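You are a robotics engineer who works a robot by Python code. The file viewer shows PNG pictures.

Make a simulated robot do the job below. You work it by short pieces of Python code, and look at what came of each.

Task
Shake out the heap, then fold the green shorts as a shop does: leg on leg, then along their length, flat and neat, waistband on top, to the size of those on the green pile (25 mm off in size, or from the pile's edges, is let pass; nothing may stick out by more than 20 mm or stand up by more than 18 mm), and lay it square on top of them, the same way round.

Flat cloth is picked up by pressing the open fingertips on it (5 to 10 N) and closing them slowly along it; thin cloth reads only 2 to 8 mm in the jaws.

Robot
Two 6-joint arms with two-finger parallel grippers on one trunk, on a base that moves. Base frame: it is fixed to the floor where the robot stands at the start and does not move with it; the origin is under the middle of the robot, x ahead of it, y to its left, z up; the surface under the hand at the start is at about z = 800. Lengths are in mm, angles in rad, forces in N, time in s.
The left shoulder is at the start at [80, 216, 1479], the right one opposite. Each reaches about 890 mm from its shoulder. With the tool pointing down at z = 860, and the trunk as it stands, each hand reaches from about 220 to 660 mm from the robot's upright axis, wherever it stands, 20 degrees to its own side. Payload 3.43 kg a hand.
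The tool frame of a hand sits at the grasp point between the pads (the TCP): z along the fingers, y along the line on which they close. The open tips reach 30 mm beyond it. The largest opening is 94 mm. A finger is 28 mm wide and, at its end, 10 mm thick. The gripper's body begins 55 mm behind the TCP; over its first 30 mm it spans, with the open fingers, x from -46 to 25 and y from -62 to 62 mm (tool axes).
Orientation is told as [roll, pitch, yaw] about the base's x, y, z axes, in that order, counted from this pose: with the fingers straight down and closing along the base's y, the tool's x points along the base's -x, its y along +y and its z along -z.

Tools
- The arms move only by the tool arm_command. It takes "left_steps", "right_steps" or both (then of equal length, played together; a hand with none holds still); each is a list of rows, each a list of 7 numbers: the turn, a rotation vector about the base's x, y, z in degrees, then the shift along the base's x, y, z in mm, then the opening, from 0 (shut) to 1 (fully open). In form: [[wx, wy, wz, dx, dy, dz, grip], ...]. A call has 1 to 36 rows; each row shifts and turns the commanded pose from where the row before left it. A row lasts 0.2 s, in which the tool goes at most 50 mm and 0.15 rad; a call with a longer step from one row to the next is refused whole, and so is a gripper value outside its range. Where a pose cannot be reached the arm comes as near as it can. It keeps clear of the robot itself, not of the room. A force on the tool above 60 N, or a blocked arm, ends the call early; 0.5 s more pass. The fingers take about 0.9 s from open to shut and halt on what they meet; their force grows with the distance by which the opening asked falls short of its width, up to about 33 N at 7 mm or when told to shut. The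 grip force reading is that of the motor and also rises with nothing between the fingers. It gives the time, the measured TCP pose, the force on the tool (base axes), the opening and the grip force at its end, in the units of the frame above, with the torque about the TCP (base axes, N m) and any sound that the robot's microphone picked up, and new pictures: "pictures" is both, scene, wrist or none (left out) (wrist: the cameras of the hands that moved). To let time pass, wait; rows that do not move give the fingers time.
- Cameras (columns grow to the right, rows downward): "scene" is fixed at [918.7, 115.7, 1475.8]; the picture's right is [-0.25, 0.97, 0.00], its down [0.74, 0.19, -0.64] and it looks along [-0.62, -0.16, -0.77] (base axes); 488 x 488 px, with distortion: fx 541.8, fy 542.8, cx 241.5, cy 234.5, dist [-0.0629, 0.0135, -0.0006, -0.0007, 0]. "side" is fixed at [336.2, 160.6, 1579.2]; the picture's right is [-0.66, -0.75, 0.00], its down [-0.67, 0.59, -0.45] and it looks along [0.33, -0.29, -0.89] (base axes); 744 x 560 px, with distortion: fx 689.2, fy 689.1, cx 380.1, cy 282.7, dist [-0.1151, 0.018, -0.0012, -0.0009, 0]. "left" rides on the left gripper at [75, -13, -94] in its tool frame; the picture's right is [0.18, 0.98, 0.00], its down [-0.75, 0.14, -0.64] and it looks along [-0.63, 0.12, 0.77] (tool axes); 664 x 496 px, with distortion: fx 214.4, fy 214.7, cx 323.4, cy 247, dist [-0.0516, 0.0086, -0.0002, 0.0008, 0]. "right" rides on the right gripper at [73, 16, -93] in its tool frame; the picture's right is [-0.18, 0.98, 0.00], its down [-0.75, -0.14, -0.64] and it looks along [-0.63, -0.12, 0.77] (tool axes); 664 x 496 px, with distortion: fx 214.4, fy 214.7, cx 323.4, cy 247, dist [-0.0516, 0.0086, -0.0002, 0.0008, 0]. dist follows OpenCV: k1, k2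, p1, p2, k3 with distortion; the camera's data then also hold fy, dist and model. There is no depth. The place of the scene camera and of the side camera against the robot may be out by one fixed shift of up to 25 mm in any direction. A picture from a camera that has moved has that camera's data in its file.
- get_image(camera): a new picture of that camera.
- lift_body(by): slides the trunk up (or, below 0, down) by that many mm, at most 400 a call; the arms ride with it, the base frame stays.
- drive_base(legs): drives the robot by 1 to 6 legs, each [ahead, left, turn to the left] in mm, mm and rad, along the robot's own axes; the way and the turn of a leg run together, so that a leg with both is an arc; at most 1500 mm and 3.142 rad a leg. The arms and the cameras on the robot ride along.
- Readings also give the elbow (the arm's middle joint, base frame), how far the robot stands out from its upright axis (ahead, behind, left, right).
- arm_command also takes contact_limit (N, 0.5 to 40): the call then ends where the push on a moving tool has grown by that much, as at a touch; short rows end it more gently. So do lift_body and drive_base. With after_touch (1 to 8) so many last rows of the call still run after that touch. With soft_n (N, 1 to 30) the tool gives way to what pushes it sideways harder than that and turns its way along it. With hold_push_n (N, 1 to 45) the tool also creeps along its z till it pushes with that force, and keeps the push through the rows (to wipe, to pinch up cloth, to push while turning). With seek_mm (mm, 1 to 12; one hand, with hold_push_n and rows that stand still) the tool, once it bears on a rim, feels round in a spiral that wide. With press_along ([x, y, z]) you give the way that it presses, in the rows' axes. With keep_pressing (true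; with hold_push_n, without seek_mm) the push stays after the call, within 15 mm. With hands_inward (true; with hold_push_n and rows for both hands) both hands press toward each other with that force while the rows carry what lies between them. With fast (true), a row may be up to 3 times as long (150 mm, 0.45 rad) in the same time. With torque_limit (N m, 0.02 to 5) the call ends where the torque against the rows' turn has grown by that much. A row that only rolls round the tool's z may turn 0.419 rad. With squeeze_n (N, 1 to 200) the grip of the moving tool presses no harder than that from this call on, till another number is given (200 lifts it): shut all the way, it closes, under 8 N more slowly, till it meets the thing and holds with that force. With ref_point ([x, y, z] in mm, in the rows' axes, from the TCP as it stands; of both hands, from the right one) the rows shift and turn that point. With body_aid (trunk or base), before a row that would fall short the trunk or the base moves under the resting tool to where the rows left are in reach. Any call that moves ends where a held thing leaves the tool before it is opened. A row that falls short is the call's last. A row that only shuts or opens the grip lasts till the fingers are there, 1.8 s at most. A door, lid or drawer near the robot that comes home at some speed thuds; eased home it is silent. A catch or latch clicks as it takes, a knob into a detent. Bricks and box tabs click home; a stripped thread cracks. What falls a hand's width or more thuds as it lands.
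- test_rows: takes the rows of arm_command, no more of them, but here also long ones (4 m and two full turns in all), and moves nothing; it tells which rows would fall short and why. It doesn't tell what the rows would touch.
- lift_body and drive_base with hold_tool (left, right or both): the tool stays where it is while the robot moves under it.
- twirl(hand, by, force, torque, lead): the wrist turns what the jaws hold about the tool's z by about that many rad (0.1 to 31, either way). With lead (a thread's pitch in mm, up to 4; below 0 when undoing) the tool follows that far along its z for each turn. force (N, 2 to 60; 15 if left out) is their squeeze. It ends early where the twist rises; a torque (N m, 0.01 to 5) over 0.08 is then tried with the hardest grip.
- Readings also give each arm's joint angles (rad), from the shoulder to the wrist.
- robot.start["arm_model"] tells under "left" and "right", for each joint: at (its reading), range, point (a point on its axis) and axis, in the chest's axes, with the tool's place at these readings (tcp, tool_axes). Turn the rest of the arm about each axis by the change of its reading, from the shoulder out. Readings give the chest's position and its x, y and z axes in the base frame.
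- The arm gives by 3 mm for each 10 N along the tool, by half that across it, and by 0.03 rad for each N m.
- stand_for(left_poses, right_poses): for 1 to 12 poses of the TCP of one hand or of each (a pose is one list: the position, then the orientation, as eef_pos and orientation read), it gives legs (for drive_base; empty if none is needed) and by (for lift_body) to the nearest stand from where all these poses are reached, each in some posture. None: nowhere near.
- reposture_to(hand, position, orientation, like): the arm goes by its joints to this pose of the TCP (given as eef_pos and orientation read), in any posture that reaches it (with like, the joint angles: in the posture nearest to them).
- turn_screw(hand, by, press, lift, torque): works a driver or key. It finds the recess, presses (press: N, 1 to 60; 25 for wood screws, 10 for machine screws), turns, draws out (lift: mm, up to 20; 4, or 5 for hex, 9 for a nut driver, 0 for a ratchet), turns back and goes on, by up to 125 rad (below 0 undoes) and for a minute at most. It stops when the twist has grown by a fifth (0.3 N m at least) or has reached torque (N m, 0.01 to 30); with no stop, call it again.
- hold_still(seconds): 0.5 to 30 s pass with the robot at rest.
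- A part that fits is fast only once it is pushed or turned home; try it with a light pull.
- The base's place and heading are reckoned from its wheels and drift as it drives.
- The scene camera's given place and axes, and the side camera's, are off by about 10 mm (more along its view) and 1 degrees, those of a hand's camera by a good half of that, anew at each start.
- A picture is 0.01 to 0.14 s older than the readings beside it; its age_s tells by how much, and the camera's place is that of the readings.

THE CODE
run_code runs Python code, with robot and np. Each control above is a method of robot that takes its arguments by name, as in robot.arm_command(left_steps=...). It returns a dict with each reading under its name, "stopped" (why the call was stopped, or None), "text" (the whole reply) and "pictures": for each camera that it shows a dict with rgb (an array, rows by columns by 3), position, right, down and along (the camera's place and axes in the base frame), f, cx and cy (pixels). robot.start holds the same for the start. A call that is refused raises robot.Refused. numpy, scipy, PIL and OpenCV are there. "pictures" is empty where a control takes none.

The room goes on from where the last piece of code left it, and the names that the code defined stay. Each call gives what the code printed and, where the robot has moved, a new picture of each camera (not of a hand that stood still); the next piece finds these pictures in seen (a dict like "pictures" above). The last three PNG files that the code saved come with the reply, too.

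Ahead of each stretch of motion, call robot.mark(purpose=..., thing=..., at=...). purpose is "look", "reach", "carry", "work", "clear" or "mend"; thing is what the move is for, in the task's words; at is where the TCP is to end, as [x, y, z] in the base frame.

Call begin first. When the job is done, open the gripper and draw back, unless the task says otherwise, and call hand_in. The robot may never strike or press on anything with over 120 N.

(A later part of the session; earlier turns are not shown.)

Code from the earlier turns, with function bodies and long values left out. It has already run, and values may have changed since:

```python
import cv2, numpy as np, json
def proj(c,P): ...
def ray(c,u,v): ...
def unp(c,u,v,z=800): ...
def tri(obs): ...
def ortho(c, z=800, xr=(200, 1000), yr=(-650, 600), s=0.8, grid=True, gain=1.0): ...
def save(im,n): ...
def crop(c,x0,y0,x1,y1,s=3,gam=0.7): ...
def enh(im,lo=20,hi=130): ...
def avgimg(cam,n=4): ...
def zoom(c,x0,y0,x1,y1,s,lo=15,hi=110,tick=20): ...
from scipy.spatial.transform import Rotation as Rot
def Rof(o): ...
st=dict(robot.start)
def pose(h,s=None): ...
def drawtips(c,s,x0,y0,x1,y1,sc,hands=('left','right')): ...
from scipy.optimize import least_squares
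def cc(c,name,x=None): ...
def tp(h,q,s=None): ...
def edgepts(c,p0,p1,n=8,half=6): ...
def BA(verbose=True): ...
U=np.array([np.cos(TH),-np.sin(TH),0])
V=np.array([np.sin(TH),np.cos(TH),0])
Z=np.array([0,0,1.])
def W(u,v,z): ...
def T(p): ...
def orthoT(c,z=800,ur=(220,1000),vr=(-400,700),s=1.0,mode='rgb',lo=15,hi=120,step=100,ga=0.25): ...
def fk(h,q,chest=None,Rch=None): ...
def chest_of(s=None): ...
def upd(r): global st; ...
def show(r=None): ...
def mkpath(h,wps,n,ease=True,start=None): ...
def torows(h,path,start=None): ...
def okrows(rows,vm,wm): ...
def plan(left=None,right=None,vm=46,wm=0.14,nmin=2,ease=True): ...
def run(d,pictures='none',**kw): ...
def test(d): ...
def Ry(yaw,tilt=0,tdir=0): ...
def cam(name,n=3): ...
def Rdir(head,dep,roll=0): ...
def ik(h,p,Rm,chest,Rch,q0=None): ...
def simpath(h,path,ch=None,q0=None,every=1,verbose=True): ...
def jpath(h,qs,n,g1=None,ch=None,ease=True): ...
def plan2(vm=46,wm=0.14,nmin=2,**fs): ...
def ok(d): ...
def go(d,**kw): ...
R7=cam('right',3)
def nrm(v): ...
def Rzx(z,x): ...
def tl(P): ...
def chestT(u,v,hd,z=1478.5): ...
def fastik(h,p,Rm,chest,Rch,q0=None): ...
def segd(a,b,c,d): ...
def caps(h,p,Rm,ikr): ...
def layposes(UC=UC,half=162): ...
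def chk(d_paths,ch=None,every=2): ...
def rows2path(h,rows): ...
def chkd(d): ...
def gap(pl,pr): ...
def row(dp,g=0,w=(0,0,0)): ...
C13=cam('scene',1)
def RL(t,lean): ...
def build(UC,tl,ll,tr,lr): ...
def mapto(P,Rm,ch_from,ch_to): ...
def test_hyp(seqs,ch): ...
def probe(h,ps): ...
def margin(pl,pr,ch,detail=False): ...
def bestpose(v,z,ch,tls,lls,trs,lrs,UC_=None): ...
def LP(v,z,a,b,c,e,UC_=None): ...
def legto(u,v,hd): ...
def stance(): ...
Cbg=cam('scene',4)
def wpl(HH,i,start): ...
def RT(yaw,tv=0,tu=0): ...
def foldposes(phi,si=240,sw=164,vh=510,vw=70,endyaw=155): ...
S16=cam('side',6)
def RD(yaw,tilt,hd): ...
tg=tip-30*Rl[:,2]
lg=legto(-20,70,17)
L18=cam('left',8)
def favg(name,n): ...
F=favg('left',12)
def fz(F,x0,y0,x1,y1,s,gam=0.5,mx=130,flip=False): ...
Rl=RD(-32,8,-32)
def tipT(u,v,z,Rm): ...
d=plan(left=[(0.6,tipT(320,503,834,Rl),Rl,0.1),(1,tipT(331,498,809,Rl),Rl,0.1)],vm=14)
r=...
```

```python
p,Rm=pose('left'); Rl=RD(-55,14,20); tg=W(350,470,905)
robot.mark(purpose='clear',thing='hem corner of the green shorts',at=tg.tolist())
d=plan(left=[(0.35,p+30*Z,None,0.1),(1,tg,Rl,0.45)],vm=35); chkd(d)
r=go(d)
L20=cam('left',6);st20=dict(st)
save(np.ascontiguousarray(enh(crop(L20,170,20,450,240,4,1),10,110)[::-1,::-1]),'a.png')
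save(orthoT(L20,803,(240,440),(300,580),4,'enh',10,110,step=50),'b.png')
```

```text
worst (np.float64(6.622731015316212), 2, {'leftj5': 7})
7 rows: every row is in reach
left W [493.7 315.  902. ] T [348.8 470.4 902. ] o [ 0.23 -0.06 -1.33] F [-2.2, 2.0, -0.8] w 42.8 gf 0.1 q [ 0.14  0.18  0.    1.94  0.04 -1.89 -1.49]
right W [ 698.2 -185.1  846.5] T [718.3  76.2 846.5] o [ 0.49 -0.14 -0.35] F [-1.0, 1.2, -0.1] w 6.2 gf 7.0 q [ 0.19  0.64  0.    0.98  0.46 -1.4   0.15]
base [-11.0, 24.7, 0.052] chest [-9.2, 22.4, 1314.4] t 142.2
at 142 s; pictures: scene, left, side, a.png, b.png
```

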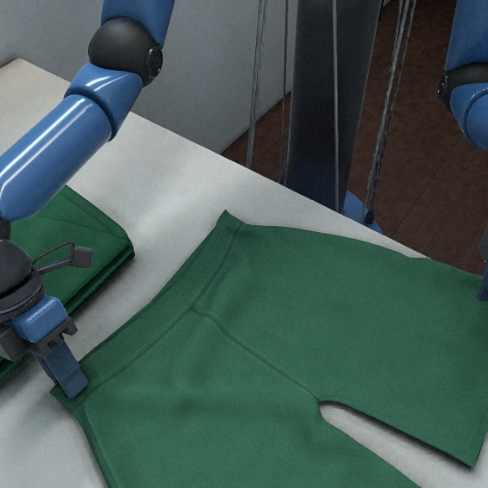

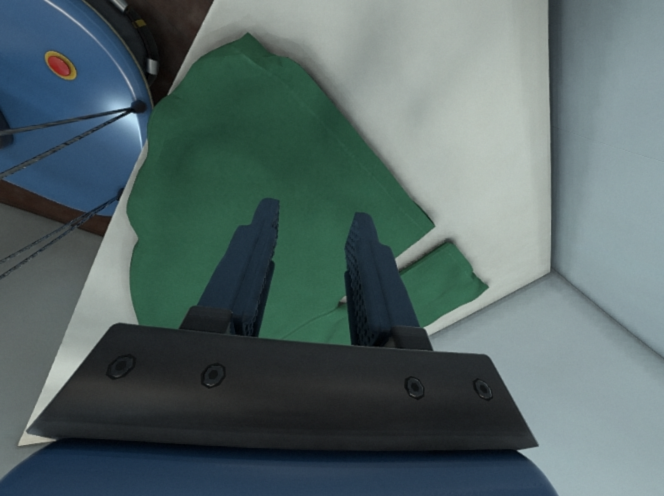

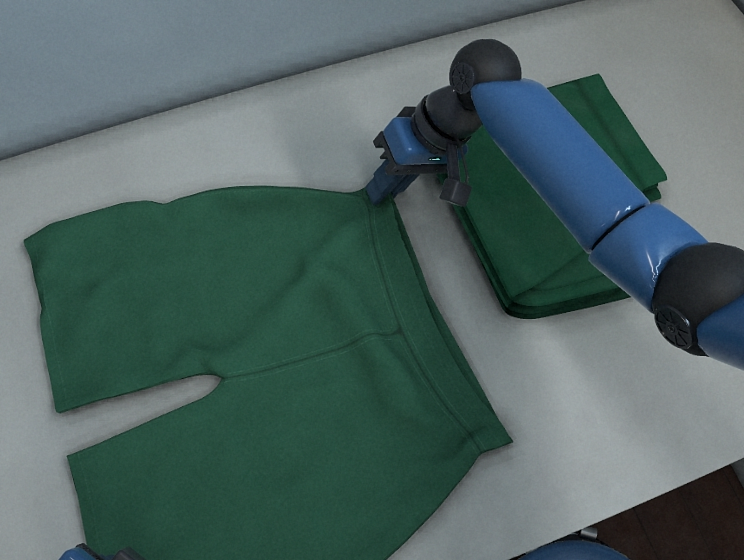

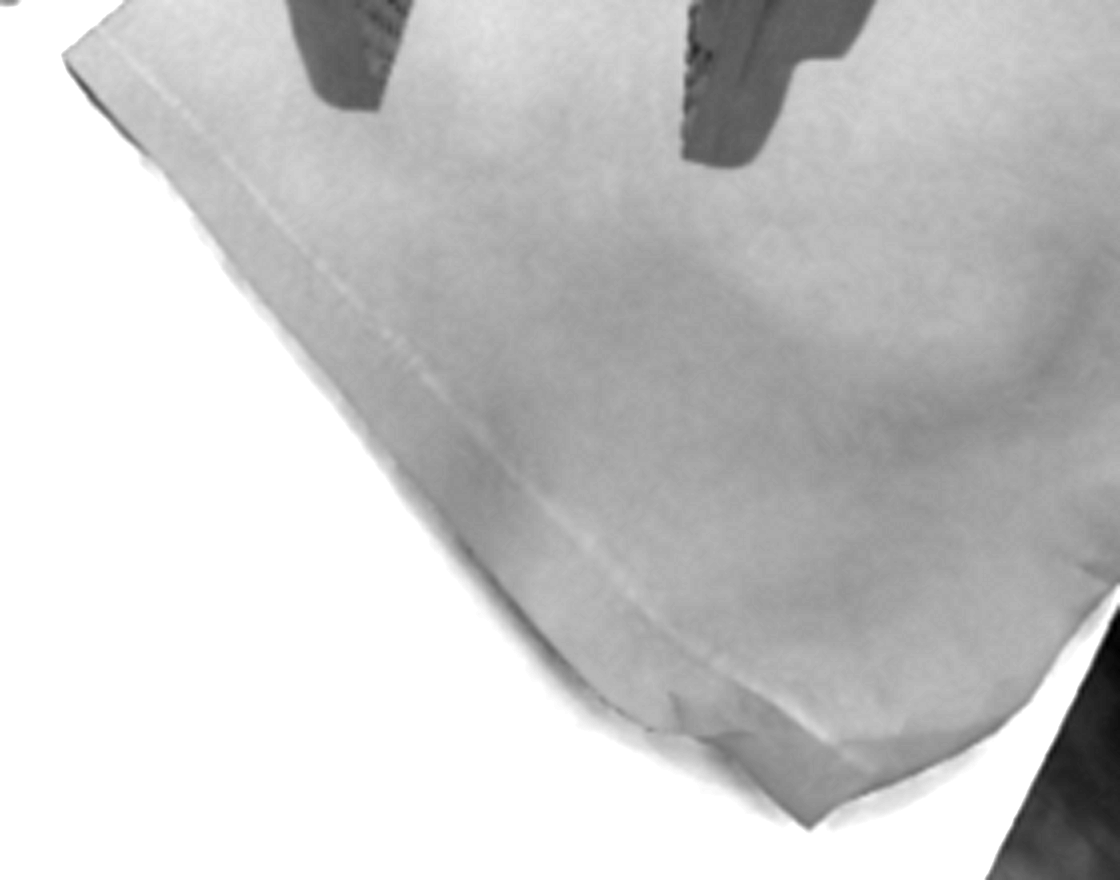

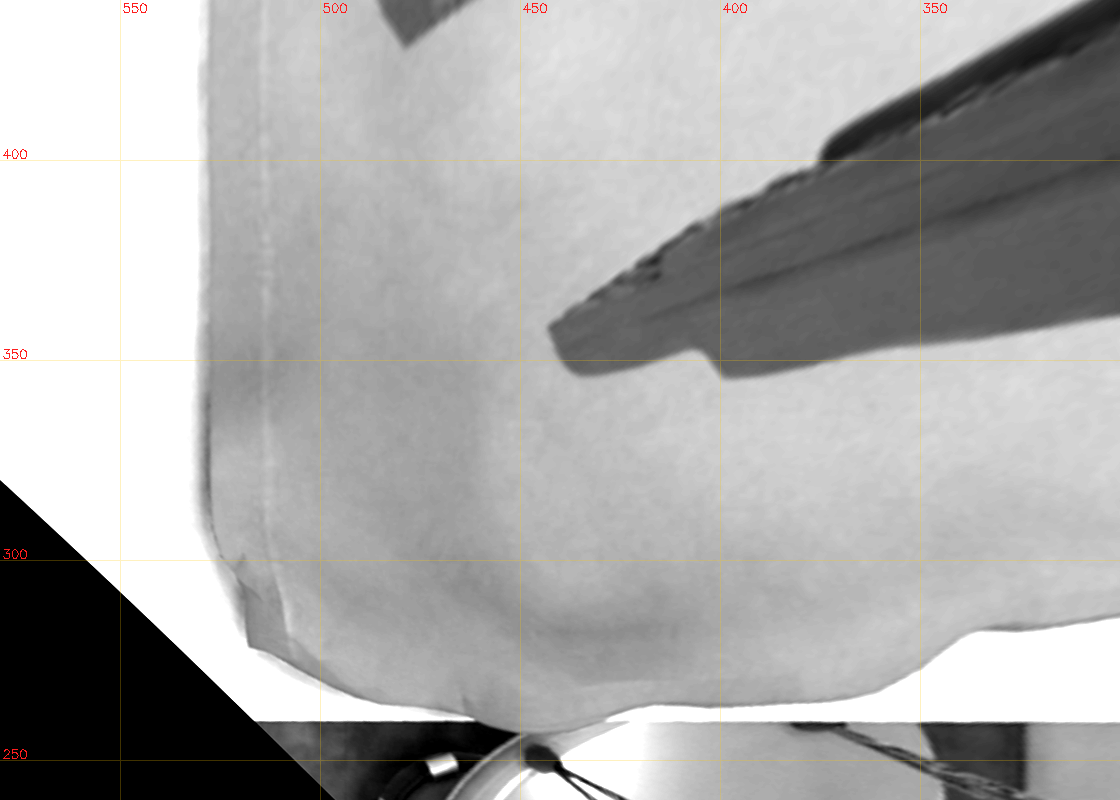

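```python
print(st['stands out'])
s1=(70,275,-12,1314.4)
for phi in (0,20,45,62): print(phi,margin(*foldposes(phi,si=252 if phi==0 else 240),chestT(*s1),True))
print('pinch',margin((W(812,510,833),RT(-90)),pose('right'),chestT(*s1),True))
robot.mark(purpose='reach',thing='far outer hem corner of the green shorts',at=W(810,510,834).tolist())
lg=legto(*s1[:3]);print(lg)
r=upd(robot.drive_base(legs=[lg],hold_tool='right')); show(r); print(stance()); print(r['text'][-300:])
```

```text
[720.0, 390.0, 370.0, 380.0]
0 (np.float64(51.000000000000114), {'leftelb': 69, 'leftwall': 51})
20 (np.float64(51.000000000000114), {'leftj5': 53, 'leftwall': 51, 'rightj5': 80})
45 (np.float64(51.000000000000114), {'leftj5': 87, 'lefttab': 64, 'leftwall': 51, 'rightj5': 58})
62 (np.float64(35.14489891290323), {'leftj3': 35, 'lefttab': 49, 'leftwall': 51, 'leftcol0': 59, 'rightj5': 45})
pinch (np.float64(40.20776317169936), {'leftj3': 78, 'leftelb': 40, 'leftwall': 51})
[114.84020865763041, 250.9644568284207, -0.624336521040881]
left W [743.  192.3 902.3] T [625.5 444.7 902.3] o [ 0.23 -0.06 -1.93] F [-1.3, 0.7, -0.4] w 42.8 gf 0.0 q [ 0.14  0.19  0.    1.94  0.05 -1.89 -1.49]
right W [ 707.4 -169.4  846.4] T [721.3  94.1 846.4] o [ 0.49 -0.14 -0.33] F [0.1, -0.5, -1.3] w 6.2 gf 7.7 q [-0.09  0.77  0.    0.74  0.51 -1.46 -0.2 ]
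base [163.7, 230.9, -0.551] chest [162.7, 233.6, 1314.4] t 148.2
(array([  68.7,  276.3, 1314.4]), np.float64(-10.52))
]
right_elbow: [369.0, -115.0, 1081.0]
trunk travel left (down, up): [-646.0, 194.0]
robot x, y, heading: [163.7, 230.9, -0.551]
stands out: [720.0, 390.0, 370.0, 350.0]
chest position: [162.7, 233.6, 1314.4]
chest axes: [[0.8534, -0.5213, -0.0006], [0.5213, 0.8534, -0.0002], [0.0006, -0.0001, 1.0]]
at 148 s; pictures: scene, right, left, side
```

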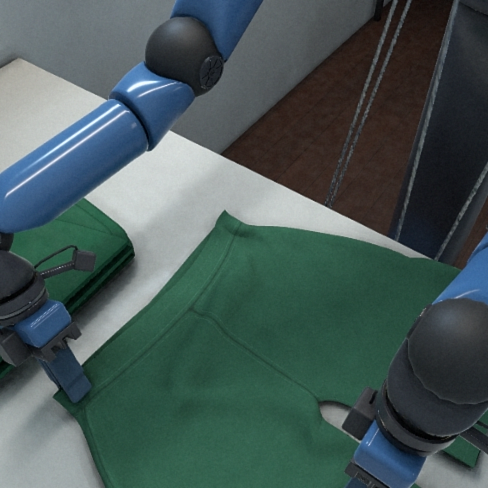

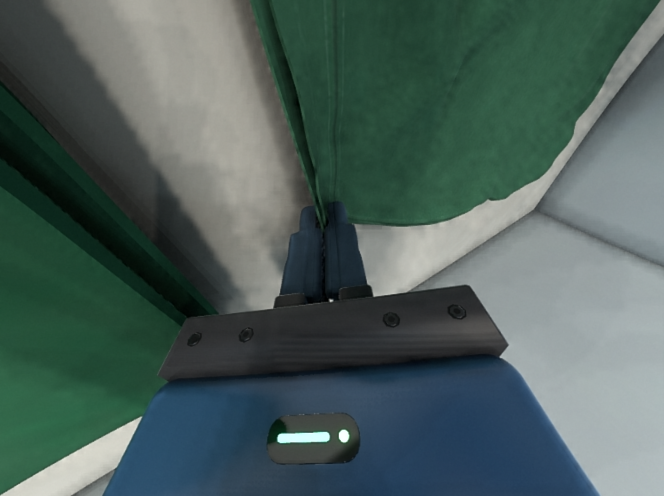

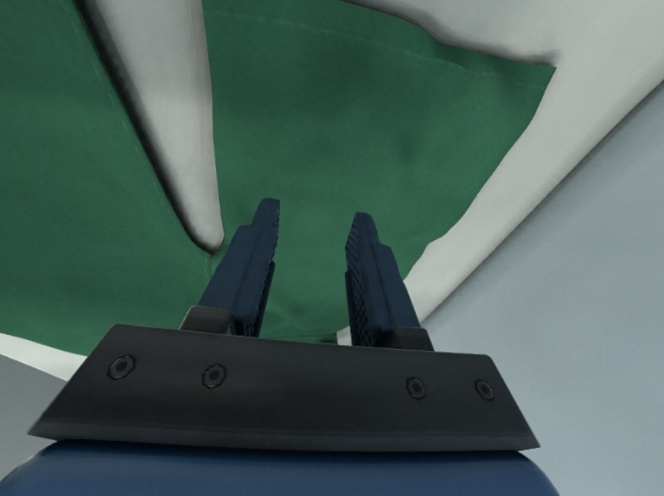

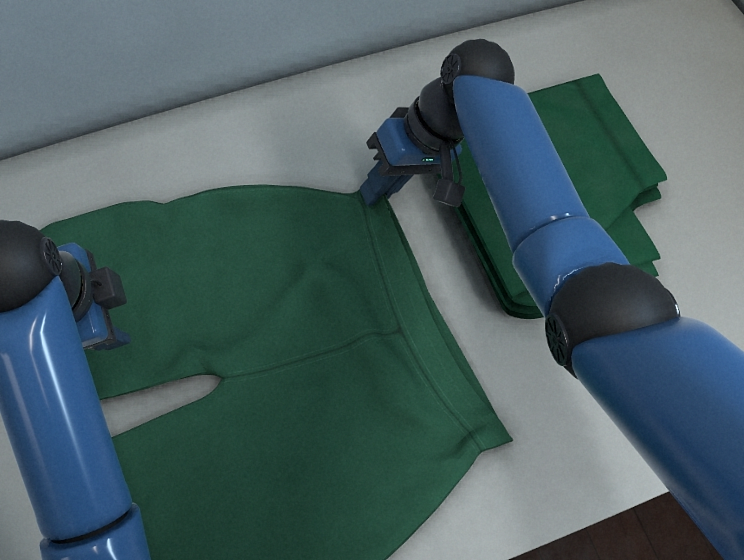

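```python
L21=cam('left',4);R21=cam('right',4);S21=cam('side',4);C21=cam('scene',4)
DR=np.zeros(3) # true = Rz(DR[2]) (odo - pivot) + pivot + DR[:2]
PIV=W(550,200,0)
def Dm(x=None):
    x=DR if x is None else x
    return Rot.from_euler('z',x[2]).as_matrix(),np.array([x[0],x[1],0])
def o2t(p,x=None): M,t=Dm(x); return M@(np.asarray(p,float)-PIV)+PIV+t
def t2o(p,x=None): M,t=Dm(x); return M.T@(np.asarray(p,float)-PIV-t)+PIV
def tcam(c,x=None):
    if c.get('name') in('side','scene'): return c
    M,t=Dm(x); d=dict(c); d['position']=o2t(c['position'],x)
    for k in('right','down','along'): d[k]=M@c[k]
    return d
def overlay(c,s=1.5,x=None):
    im=np.ascontiguousarray(crop(c,0,0,c['rgb'].shape[1],c['rgb'].shape[0],s,0.7)); c2=tcam(c,x)
    def ln(a,b,col):
        P=np.array([W(*(np.array(a)+(np.array(b)-np.array(a))*t)) for t in np.linspace(0,1,60)])
        d=P-c2['position'];ok_=(d@c2['along']>20)&(((d@c2['right'])**2+(d@c2['down'])**2)/(d@c2['along'])**2<(5 if c['f']<300 else 1))
        for q in proj(c2,P)[ok_]: cv2.circle(im,(int((q[0]+.5)*s),int((q[1]+.5)*s)),1,col,-1)
    ln((260,-600,799),(260,671,799),(255,0,0));ln((973.5,-600,799),(973.5,671,799),(255,0,0));ln((260,671,799),(973.5,671,799),(255,0,0))
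    for a,b in zip(PILE,PILE[1:]): ln((*a,840),(*b,840),(255,255,0))
    return im
PILE=[(521,-7),(792,-10),(794,-272),(607,-269)]
save(overlay(L21),'a.png');save(overlay(R21),'b.png')
save(np.vstack([drawtips(S21,st,330,150,430,230,6),drawtips(C21,st,30,345,130,425,6)]),'c.png')
```

```text
at 148 s; pictures: a.png, b.png, c.png
```

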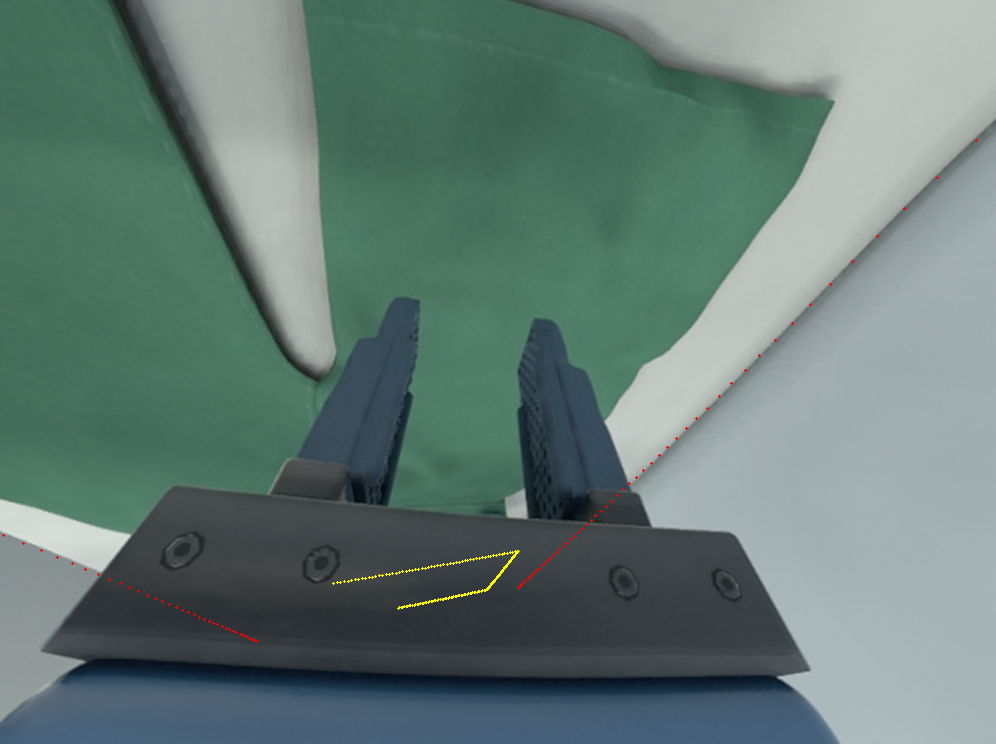

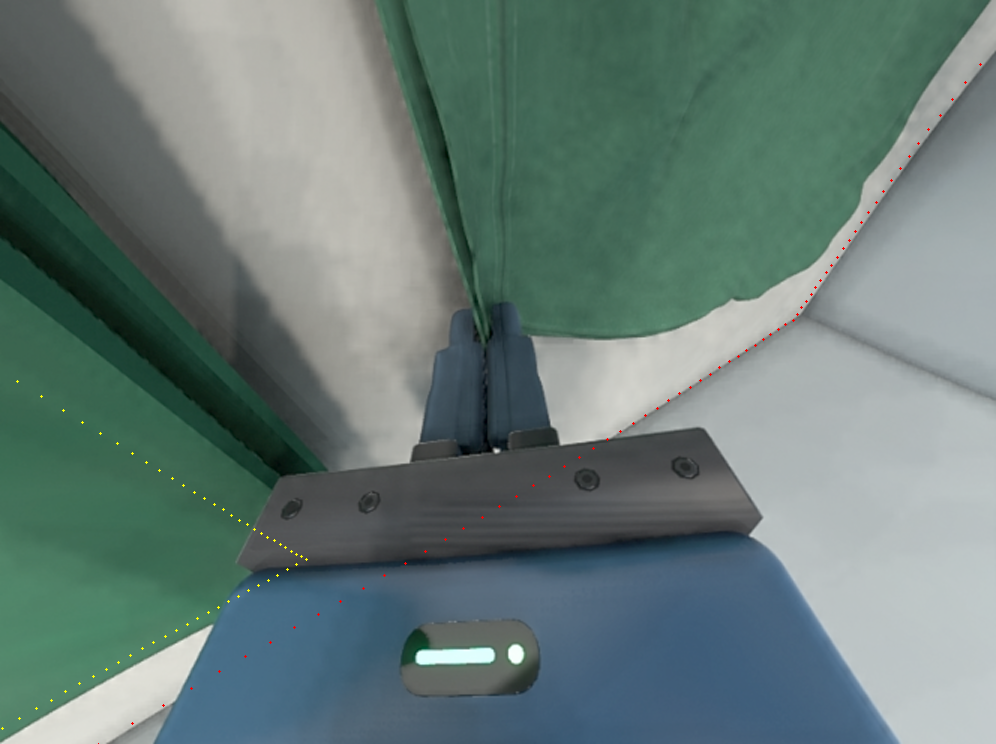

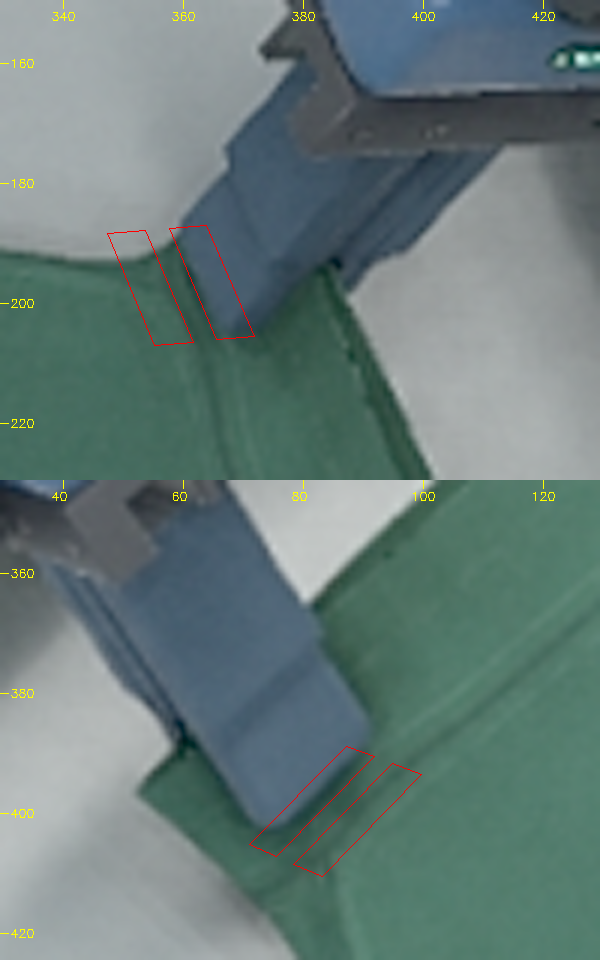

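```python
def fitD(kn=(),ties=(),lines=(),known=()):
    """kn: (fixedcam,uv,odo point); ties: lists of (cam,u,v); lines: (cam,p0,p1,axis,value,z); known: (wristcam,uv,true point)"""
    LP_=[(c,p,ax,val,z) for c,p0,p1,ax,val,z in lines for p in edgepts(c,p0,p1,5,4)]
    def res(x):
        r=[x[2]/0.05]
        for c,uv,P in kn: r+=list((proj(c,o2t(P,x))-uv)/1.2)
        for c,uv,P in known: r+=list((proj(tcam(c,x),P)-uv)/1.5)
        for i,ob in enumerate(ties):
            for c,a,b in ob: r+=list((proj(tcam(c,x),x[3+3*i:6+3*i])-(a,b))/1.5)
        for c,p,ax,val,z in LP_:
            c2=tcam(c,x);P=unp(c2,*p,z);dist=np.linalg.norm(P-c2['position']);r.append((T(P)[ax]-val)/(2+dist*dist/abs(P[2]-c2['position'][2])/c['f']*1.5))
        return np.array(r)
    x0=np.concatenate([DR]+[tri([(tcam(c),a,b) for c,a,b in ob])[0] for ob in ties])
    s=least_squares(res,x0,loss='soft_l1',x_scale='jac'); DR[:]=s.x[:3]
    print('drift T',T([*DR[:2],0]).round(1),'deg',np.degrees(DR[2]).round(2),'res',np.round(s.fun,1)); print([T(p).round() for p in s.x[3:].reshape(-1,3)])
wv_=st['right_gripper_width']/2+9
fitD(kn=[(S21,(359,187),tp('right',(-14,wv_,30))),(S21,(367,206),tp('right',(14,wv_,30))),(C21,(74,402.5),tp('right',(-14,wv_,30))),(C21,(91,388),tp('right',(14,wv_,30)))],
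     ties=[[(L21,212,252),(S21,220,378),(C21,320,400)],[(L21,428,244),(S21,163,203)],[(L21,556,67),(S16,22,240.5)]],
     lines=[(L21,(660,83),(430,316),0,973.5,799),(L21,(3,357),(60,380),0,260,799)])
def TT(h): return T(o2t(st[h+'_eef_pos'])).round(1)
print(TT('left'),TT('right'))
save(orthoT(tcam(L21),803,(560,880),(300,580),3.5,'enh',10,130,step=50),'a.png')
save(orthoT(S21,803,(220,900),(-20,600),1.5,'enh',10,110),'b.png')
```

```text
drift T [ -0.7 -13.7   0. ] deg -0.26 res [-0.1  0.1 -1.   0.  -1.3  0.8  0.3  0.4 -1.4 -0.   0.5 -0.4  1.1 -0.8  0.5 -0.  -0.  -0.  -0.   0.1 -0.1  0.3  0.1 -0.3 -0.2 -0.2 -0.   0.   0.3  0.2  0.2
  0.2  0.2]
[array([554., 340., 806.]), array([812., 350., 809.]), array([826., 540., 803.])]
[626.  430.6 902.3] [720.1  79.6 846.4]
at 148 s; pictures: a.png, b.png
```

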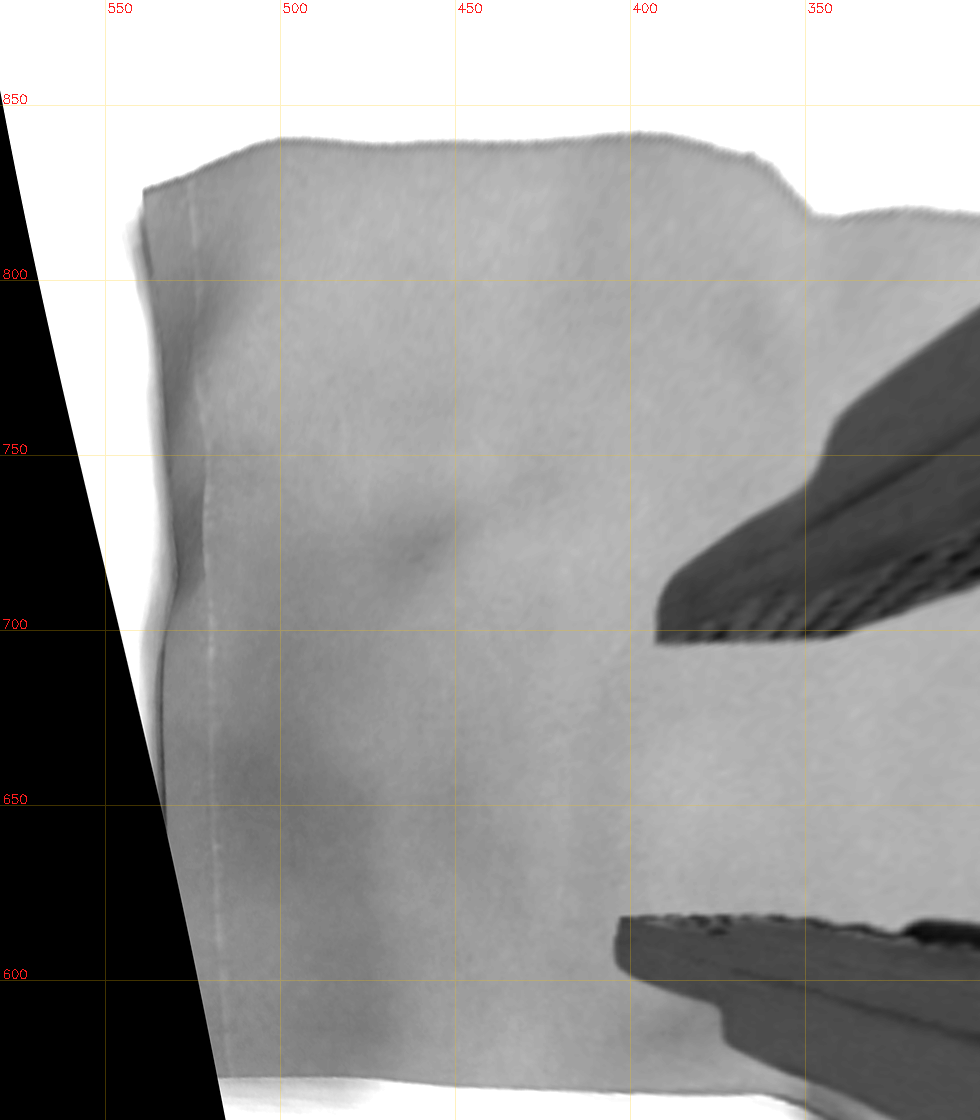

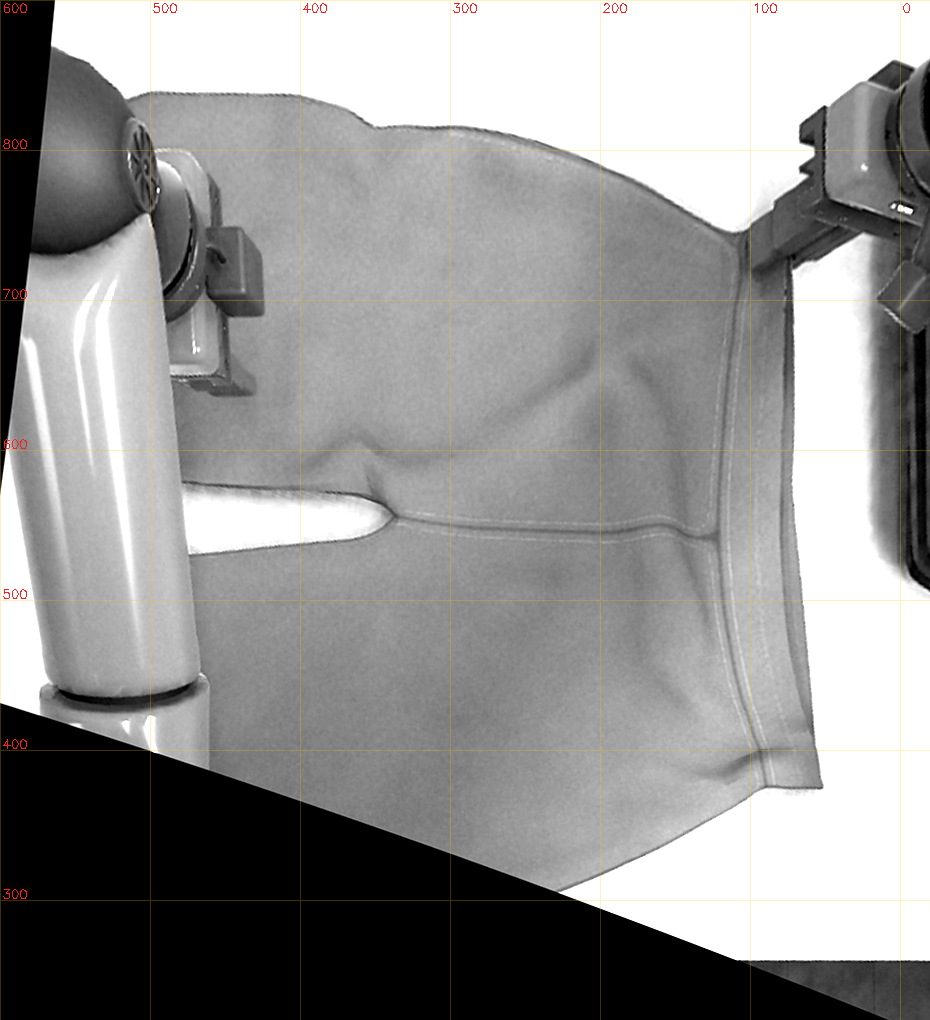

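```python
def Wt(u,v,z): return t2o(W(u,v,z))
def Rt(Rm): return Dm()[0].T@Rm
def pinchrows(w0,dirv,n=8,tail=3):
    return [row(dirv*(w0/2/n),float(x)) for x in np.linspace(w0/94,0,n+1)[1:]]+[row(0*Z,0)]*tail
Rl=Rt(RT(-90)); w0=48
robot.mark(purpose='reach',thing='far outer hem corner of the green shorts',at=Wt(798,511,835).tolist())
d=plan(left=[(0.75,Wt(790,508,872),Rl,w0/94),(1,Wt(798,511,843),Rl,w0/94)],vm=40); chkd(d)
r=go(d)
r=run({'left':[row(-3*Z,w0/94)]+[row(0*Z,w0/94)]*4},hold_push_n=7)
L22=cam('left',3); save(crop(L22,170,90,500,340,3,0.7),'a.png')
```

```text
worst (np.float64(18.269284916808843), 0, {'leftj5': 18})
9 rows: every row is in reach
left W [931.6 207.  843.4] T [796.5 525.7 843.4] o [-0.    0.   -1.93] F [-0.8, 1.3, 0.4] w 47.7 gf 0.3 q [ 0.27  0.86  0.    0.65  0.   -1.51 -1.65]
right W [ 707.1 -169.6  846.6] T [721.1  93.8 846.6] o [ 0.49 -0.14 -0.33] F [-0.6, 0.8, -0.3] w 6.2 gf 7.6 q [-0.09  0.77  0.    0.74  0.51 -1.46 -0.2 ]
base [163.7, 230.9, -0.551] chest [162.2, 233.5, 1314.4] t 150.8
left W [931.9 206.9 833.3] T [796.8 525.7 833.3] o [-0.    0.   -1.93] F [-1.7, 1.5, 4.8] w 47.7 gf 0.5 q [ 0.27  0.88  0.    0.57  0.   -1.46 -1.65]
right W [ 706.8 -169.5  846.8] T [720.8  93.8 846.8] o [ 0.49 -0.14 -0.33] F [0.0, 0.6, -0.9] w 6.2 gf 7.7 q [-0.09  0.77  0.    0.74  0.51 -1.46 -0.2 ]
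base [163.7, 230.9, -0.551] chest [161.8, 233.6, 1314.5] t 151.9
at 152 s; pictures: scene, left, side, a.png
```

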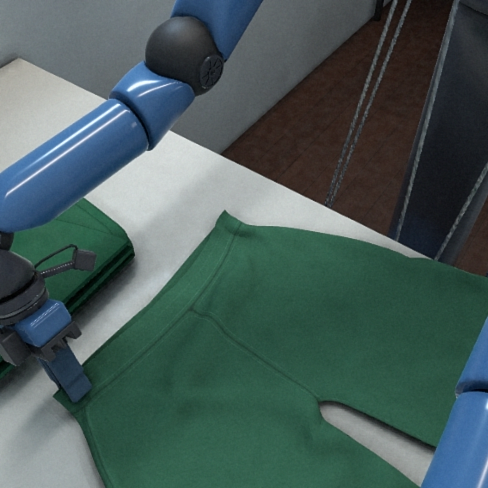

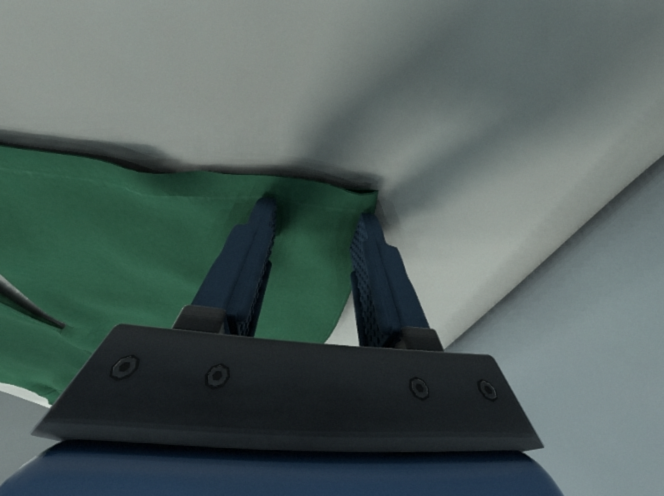

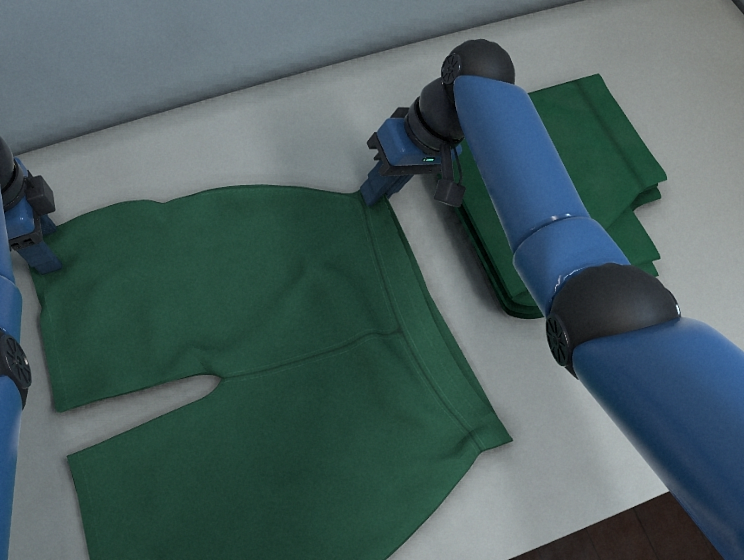

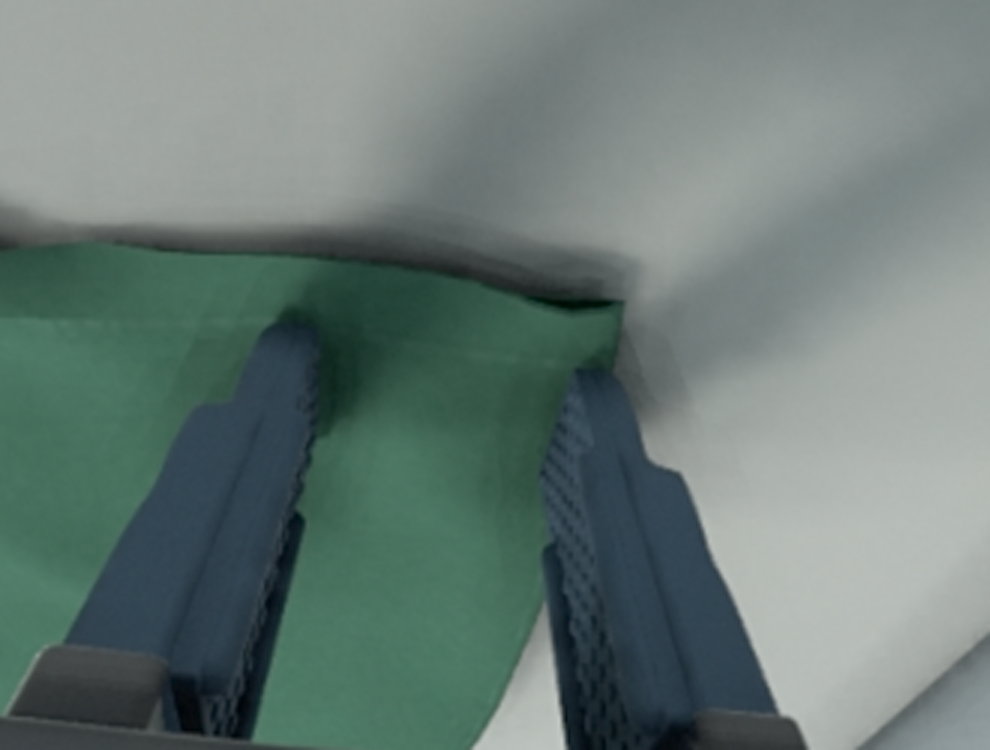

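```python
robot.mark(purpose='work',thing='pinch the far outer hem corner of the green shorts',at=Wt(776,511,833).tolist())
r=run({'left':[row(0*Z,w0/94)]+pinchrows(w0,-U*0.9,8,4)},hold_push_n=7)
L23=cam('left',3); save(crop(L23,220,130,420,280,5,0.7),'a.png'); print(TT('left'))
```

```text
left W [913.4 213.8 833.2] T [777.  525.6 833.2] o [ 0.01  0.   -1.93] F [1.9, -1.3, 6.8] w 10.2 gf 31.0 q [ 0.27  0.75  0.    0.82 -0.   -1.56 -1.65]
right W [ 706.6 -169.7  846.9] T [720.6  93.5 846.9] o [ 0.49 -0.14 -0.33] F [-1.3, 0.7, -2.2] w 6.2 gf 8.0 q [-0.09  0.77  0.    0.74  0.51 -1.46 -0.2 ]
base [163.7, 230.9, -0.551] chest [161.4, 233.3, 1314.4] t 154.7
[777.9 510.8 833.2]
at 155 s; pictures: scene, left, side, a.png
```

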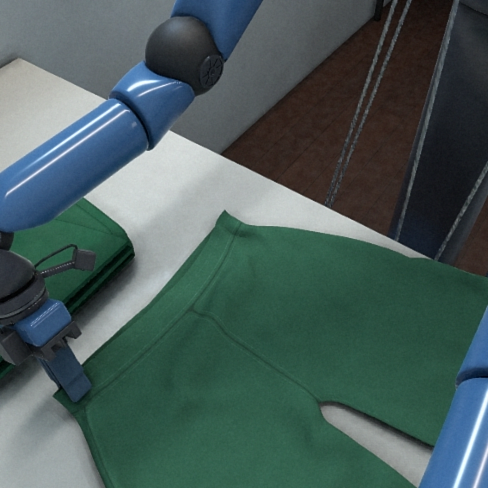

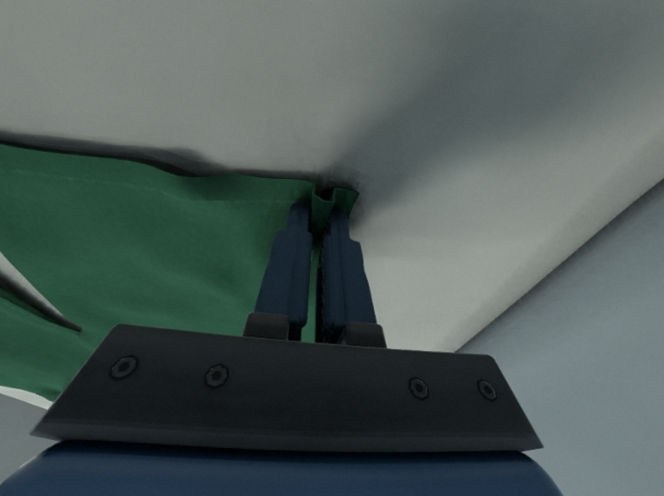

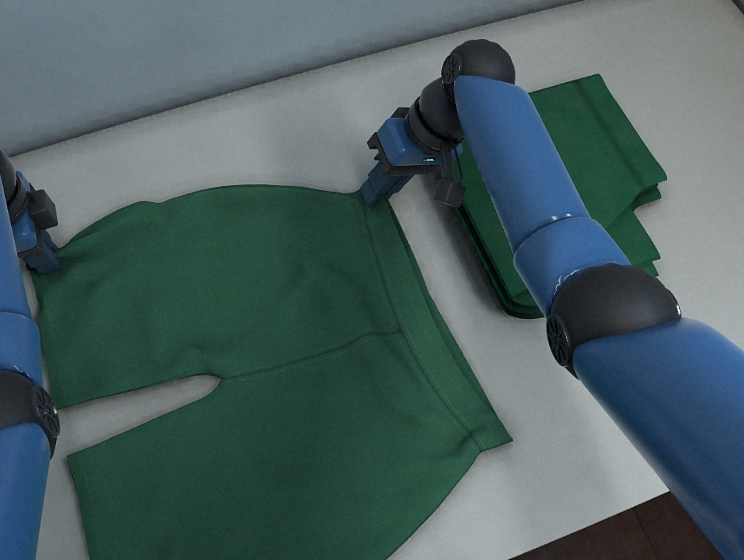

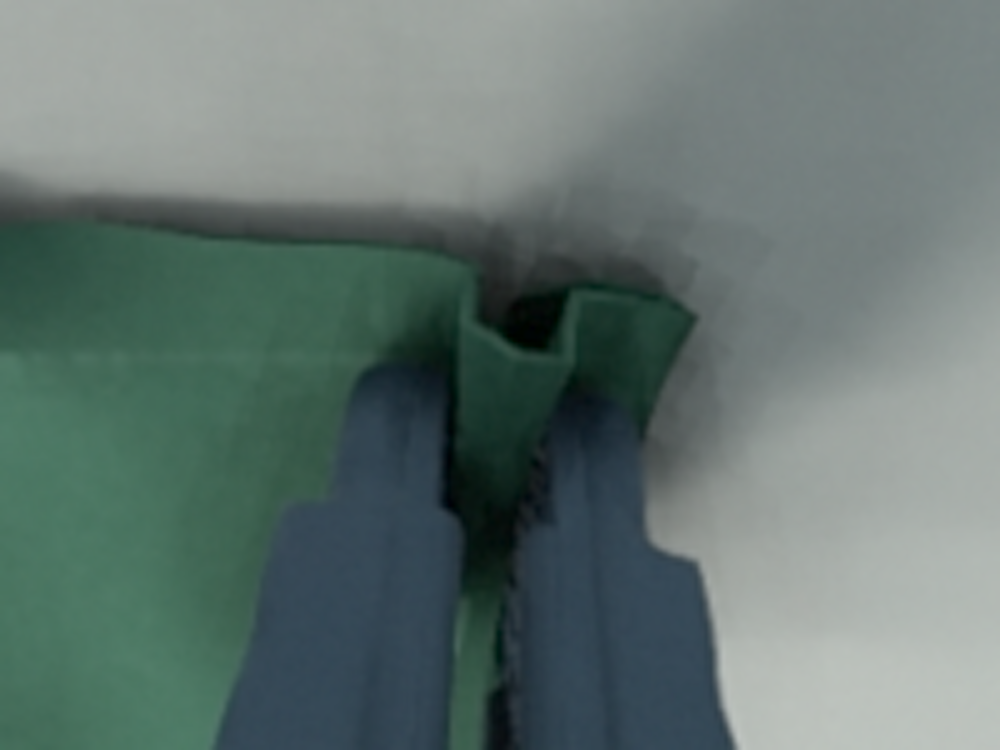

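```python
print(T(o2t(tp('left',(0,0,30)))),T(o2t(tp('right',(0,0,30)))))
def fl(phi):
    f=phi/180; ph=np.radians(phi)
    Rl=Rt(RT(-90,0,np.interp(phi,[0,20,45,58,122,140,160,180],[0,13,40,50,50,40,31,27])))
    return Wt(552+226*np.cos(ph),511-9*f,803+0.97*226*np.sin(ph)+17*f)-30*Rl[:,2],Rl
def fr(phi):
    f=phi/180; ph=np.radians(phi)
    yaw=np.interp(phi,[0,20,44,136,160,180],[0,25,75,75,125,152])
    Rr=Rt(RT(yaw,np.interp(phi,[0,44,136,180],[28,50,50,30]),np.interp(phi,[0,44,136,180],[8,22,22,8])))
    return Wt(558+165*np.cos(ph),93-8*f,820+0.86*165*np.sin(ph)+6*f)-30*Rr[:,2],Rr
A1=[(fl(a),fr(b)) for a,b in [(15,11),(30,22),(45,33),(58,44)]]
A2=[(fl(a),fr(b)) for a,b in [(122,136),(137,147),(152,158),(167,170),(180,180)]]
ch=chest_of(); BACK=238; ch2=(ch[0]-BACK*U,ch[1])
for a,b in A1: print(margin(a,b,ch,True)[1])
for a,b in A2: print(margin(a,b,ch2,True)[1],fastik('right',*b,*ch2)[0].round(2))
print([round(np.linalg.norm(a[0]+30*a[1][:,2]-b[0]-30*b[1][:,2])) for a,b in A1+A2])
test_hyp({'left':[a for a,b in A1],'right':[b for a,b in A1]},ch)
test_hyp({'left':[a for a,b in A2],'right':[b for a,b in A2]},ch2)
```

```text
[778.02 510.92 803.2 ] [722.71  93.25 820.68]
{'leftj5': 56, 'leftwall': 36}
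{'leftj5': 56, 'leftwall': 37}
{'lefttab': 64, 'leftwall': 38, 'rightj5': 72}
{'leftj3': 51, 'lefttab': 51, 'leftwall': 39, 'leftcol0': 74, 'rightj5': 63}
{'leftj3': 48, 'lefttab': 52, 'leftwall': 43, 'leftcol0': 75, 'rightj5': 61} [ 0.06  0.53  0.    1.29  0.94 -1.68 -1.56]
{'leftj3': 39, 'lefttab': 48, 'leftwall': 44, 'leftcol0': 56, 'rightj5': 56} [ 0.04  0.47  0.    1.38  0.84 -1.7  -1.9 ]
{'leftj3': 43, 'lefttab': 47, 'leftwall': 45, 'leftcol0': 37, 'rightj5': 54} [ 0.02  0.43  0.    1.41  0.74 -1.71 -2.25]
{'leftj3': 59, 'lefttab': 48, 'leftwall': 46, 'leftcol0': 22, 'rightj5': 54} [-0.01  0.42  0.    1.4   0.63 -1.71 -2.53]
{'lefttab': 49, 'leftwall': 47, 'leftcol0': 16, 'rightj6': 47} [-0.05  0.43  0.    1.35  0.54 -1.7  -2.74]
[421, 421, 422, 424, 425, 424, 423, 422, 422]
every row is in reach
every row is in reach
at 155 s; pictures: scene, side
```

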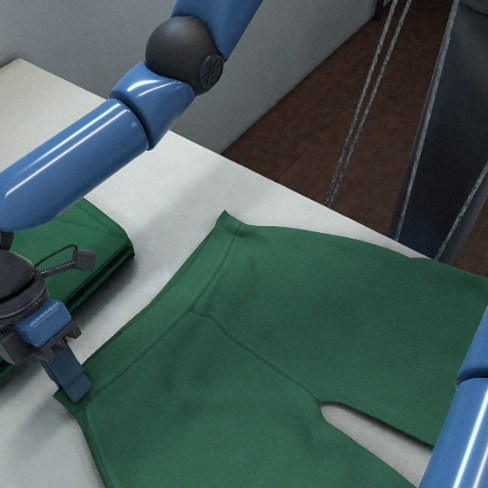

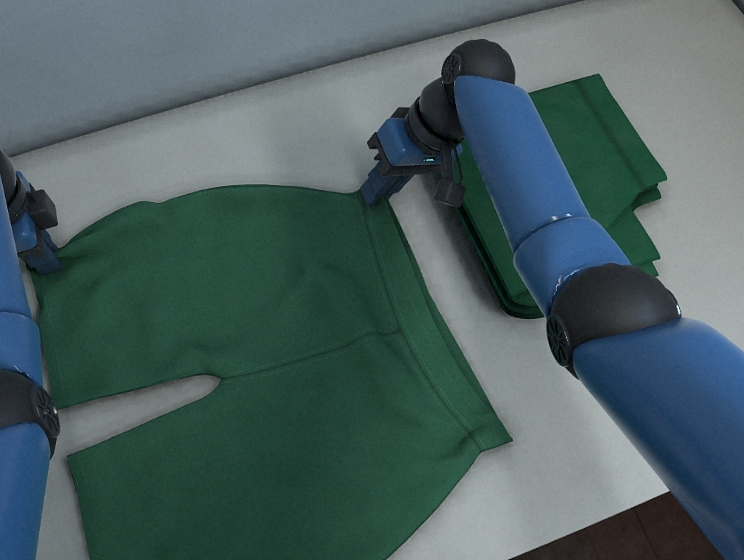

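```python
save(np.hstack([orthoT(R7,0,(-900,400),(-300,800),0.5,ga=0.15),orthoT(C13 if False else Cbg,0,(-900,400),(-300,800),0.5,ga=0.15)]),'a.png')
save(crop(R7,0,150,260,460,3,0.5),'b.png')
```

```text
at 155 s; pictures: a.png, b.png
```

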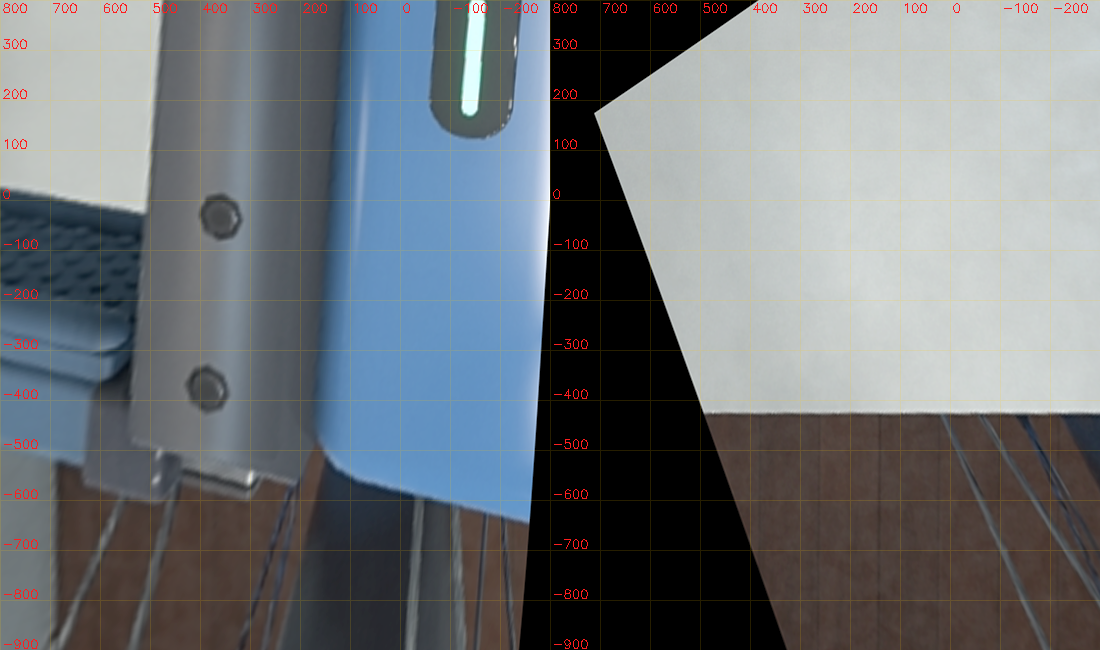

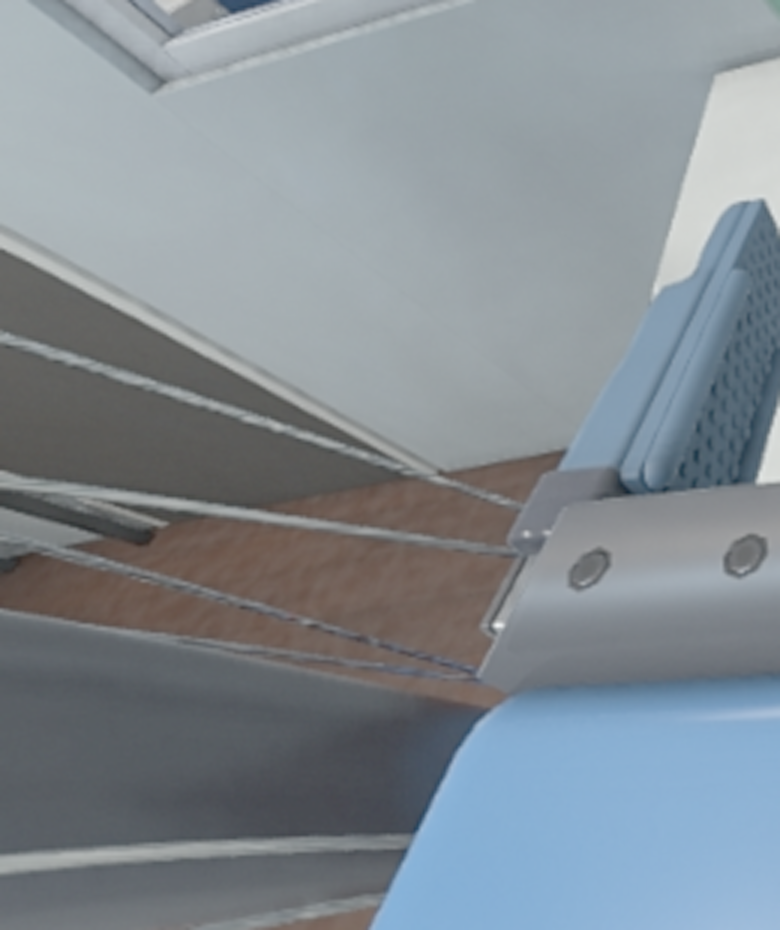

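```python
def wp2(HH,i):
    n=len(HH); return [((k+1)/n,x[i][0],x[i][1]) for k,x in enumerate(HH)]
robot.mark(purpose='work',thing='fold the green shorts leg on leg',at=A2[-1][0][0].tolist())
d=plan(left=wp2(A1,0),right=wp2(A1,1),vm=36,wm=0.145); chkd(d)
r=go(d)
```

```text
worst (np.float64(35.94535193345416), 0, {'leftwall': 36})
17 rows: every row is in reach
left W [ 789.3  258.4 1009. ] T [ 645.2  523.  1009. ] o [ 0.87 -0.   -1.94] F [0.0, -0.1, -0.8] w 9.6 gf 30.0 q [ 0.35  0.03  0.    2.28  0.13 -1.45 -1.69]
right W [ 656.3 -161.1  937.7] T [670.6  83.6 937.7] o [-0.29 -0.9   1.27] F [5.4, 1.7, -1.5] w 3.1 gf 33.0 q [ 0.05  0.52  0.    1.3   0.94 -1.67 -1.56]
base [163.7, 230.9, -0.551] chest [162.0, 233.6, 1314.4] t 158.5
at 159 s; pictures: scene, right, left, side
```

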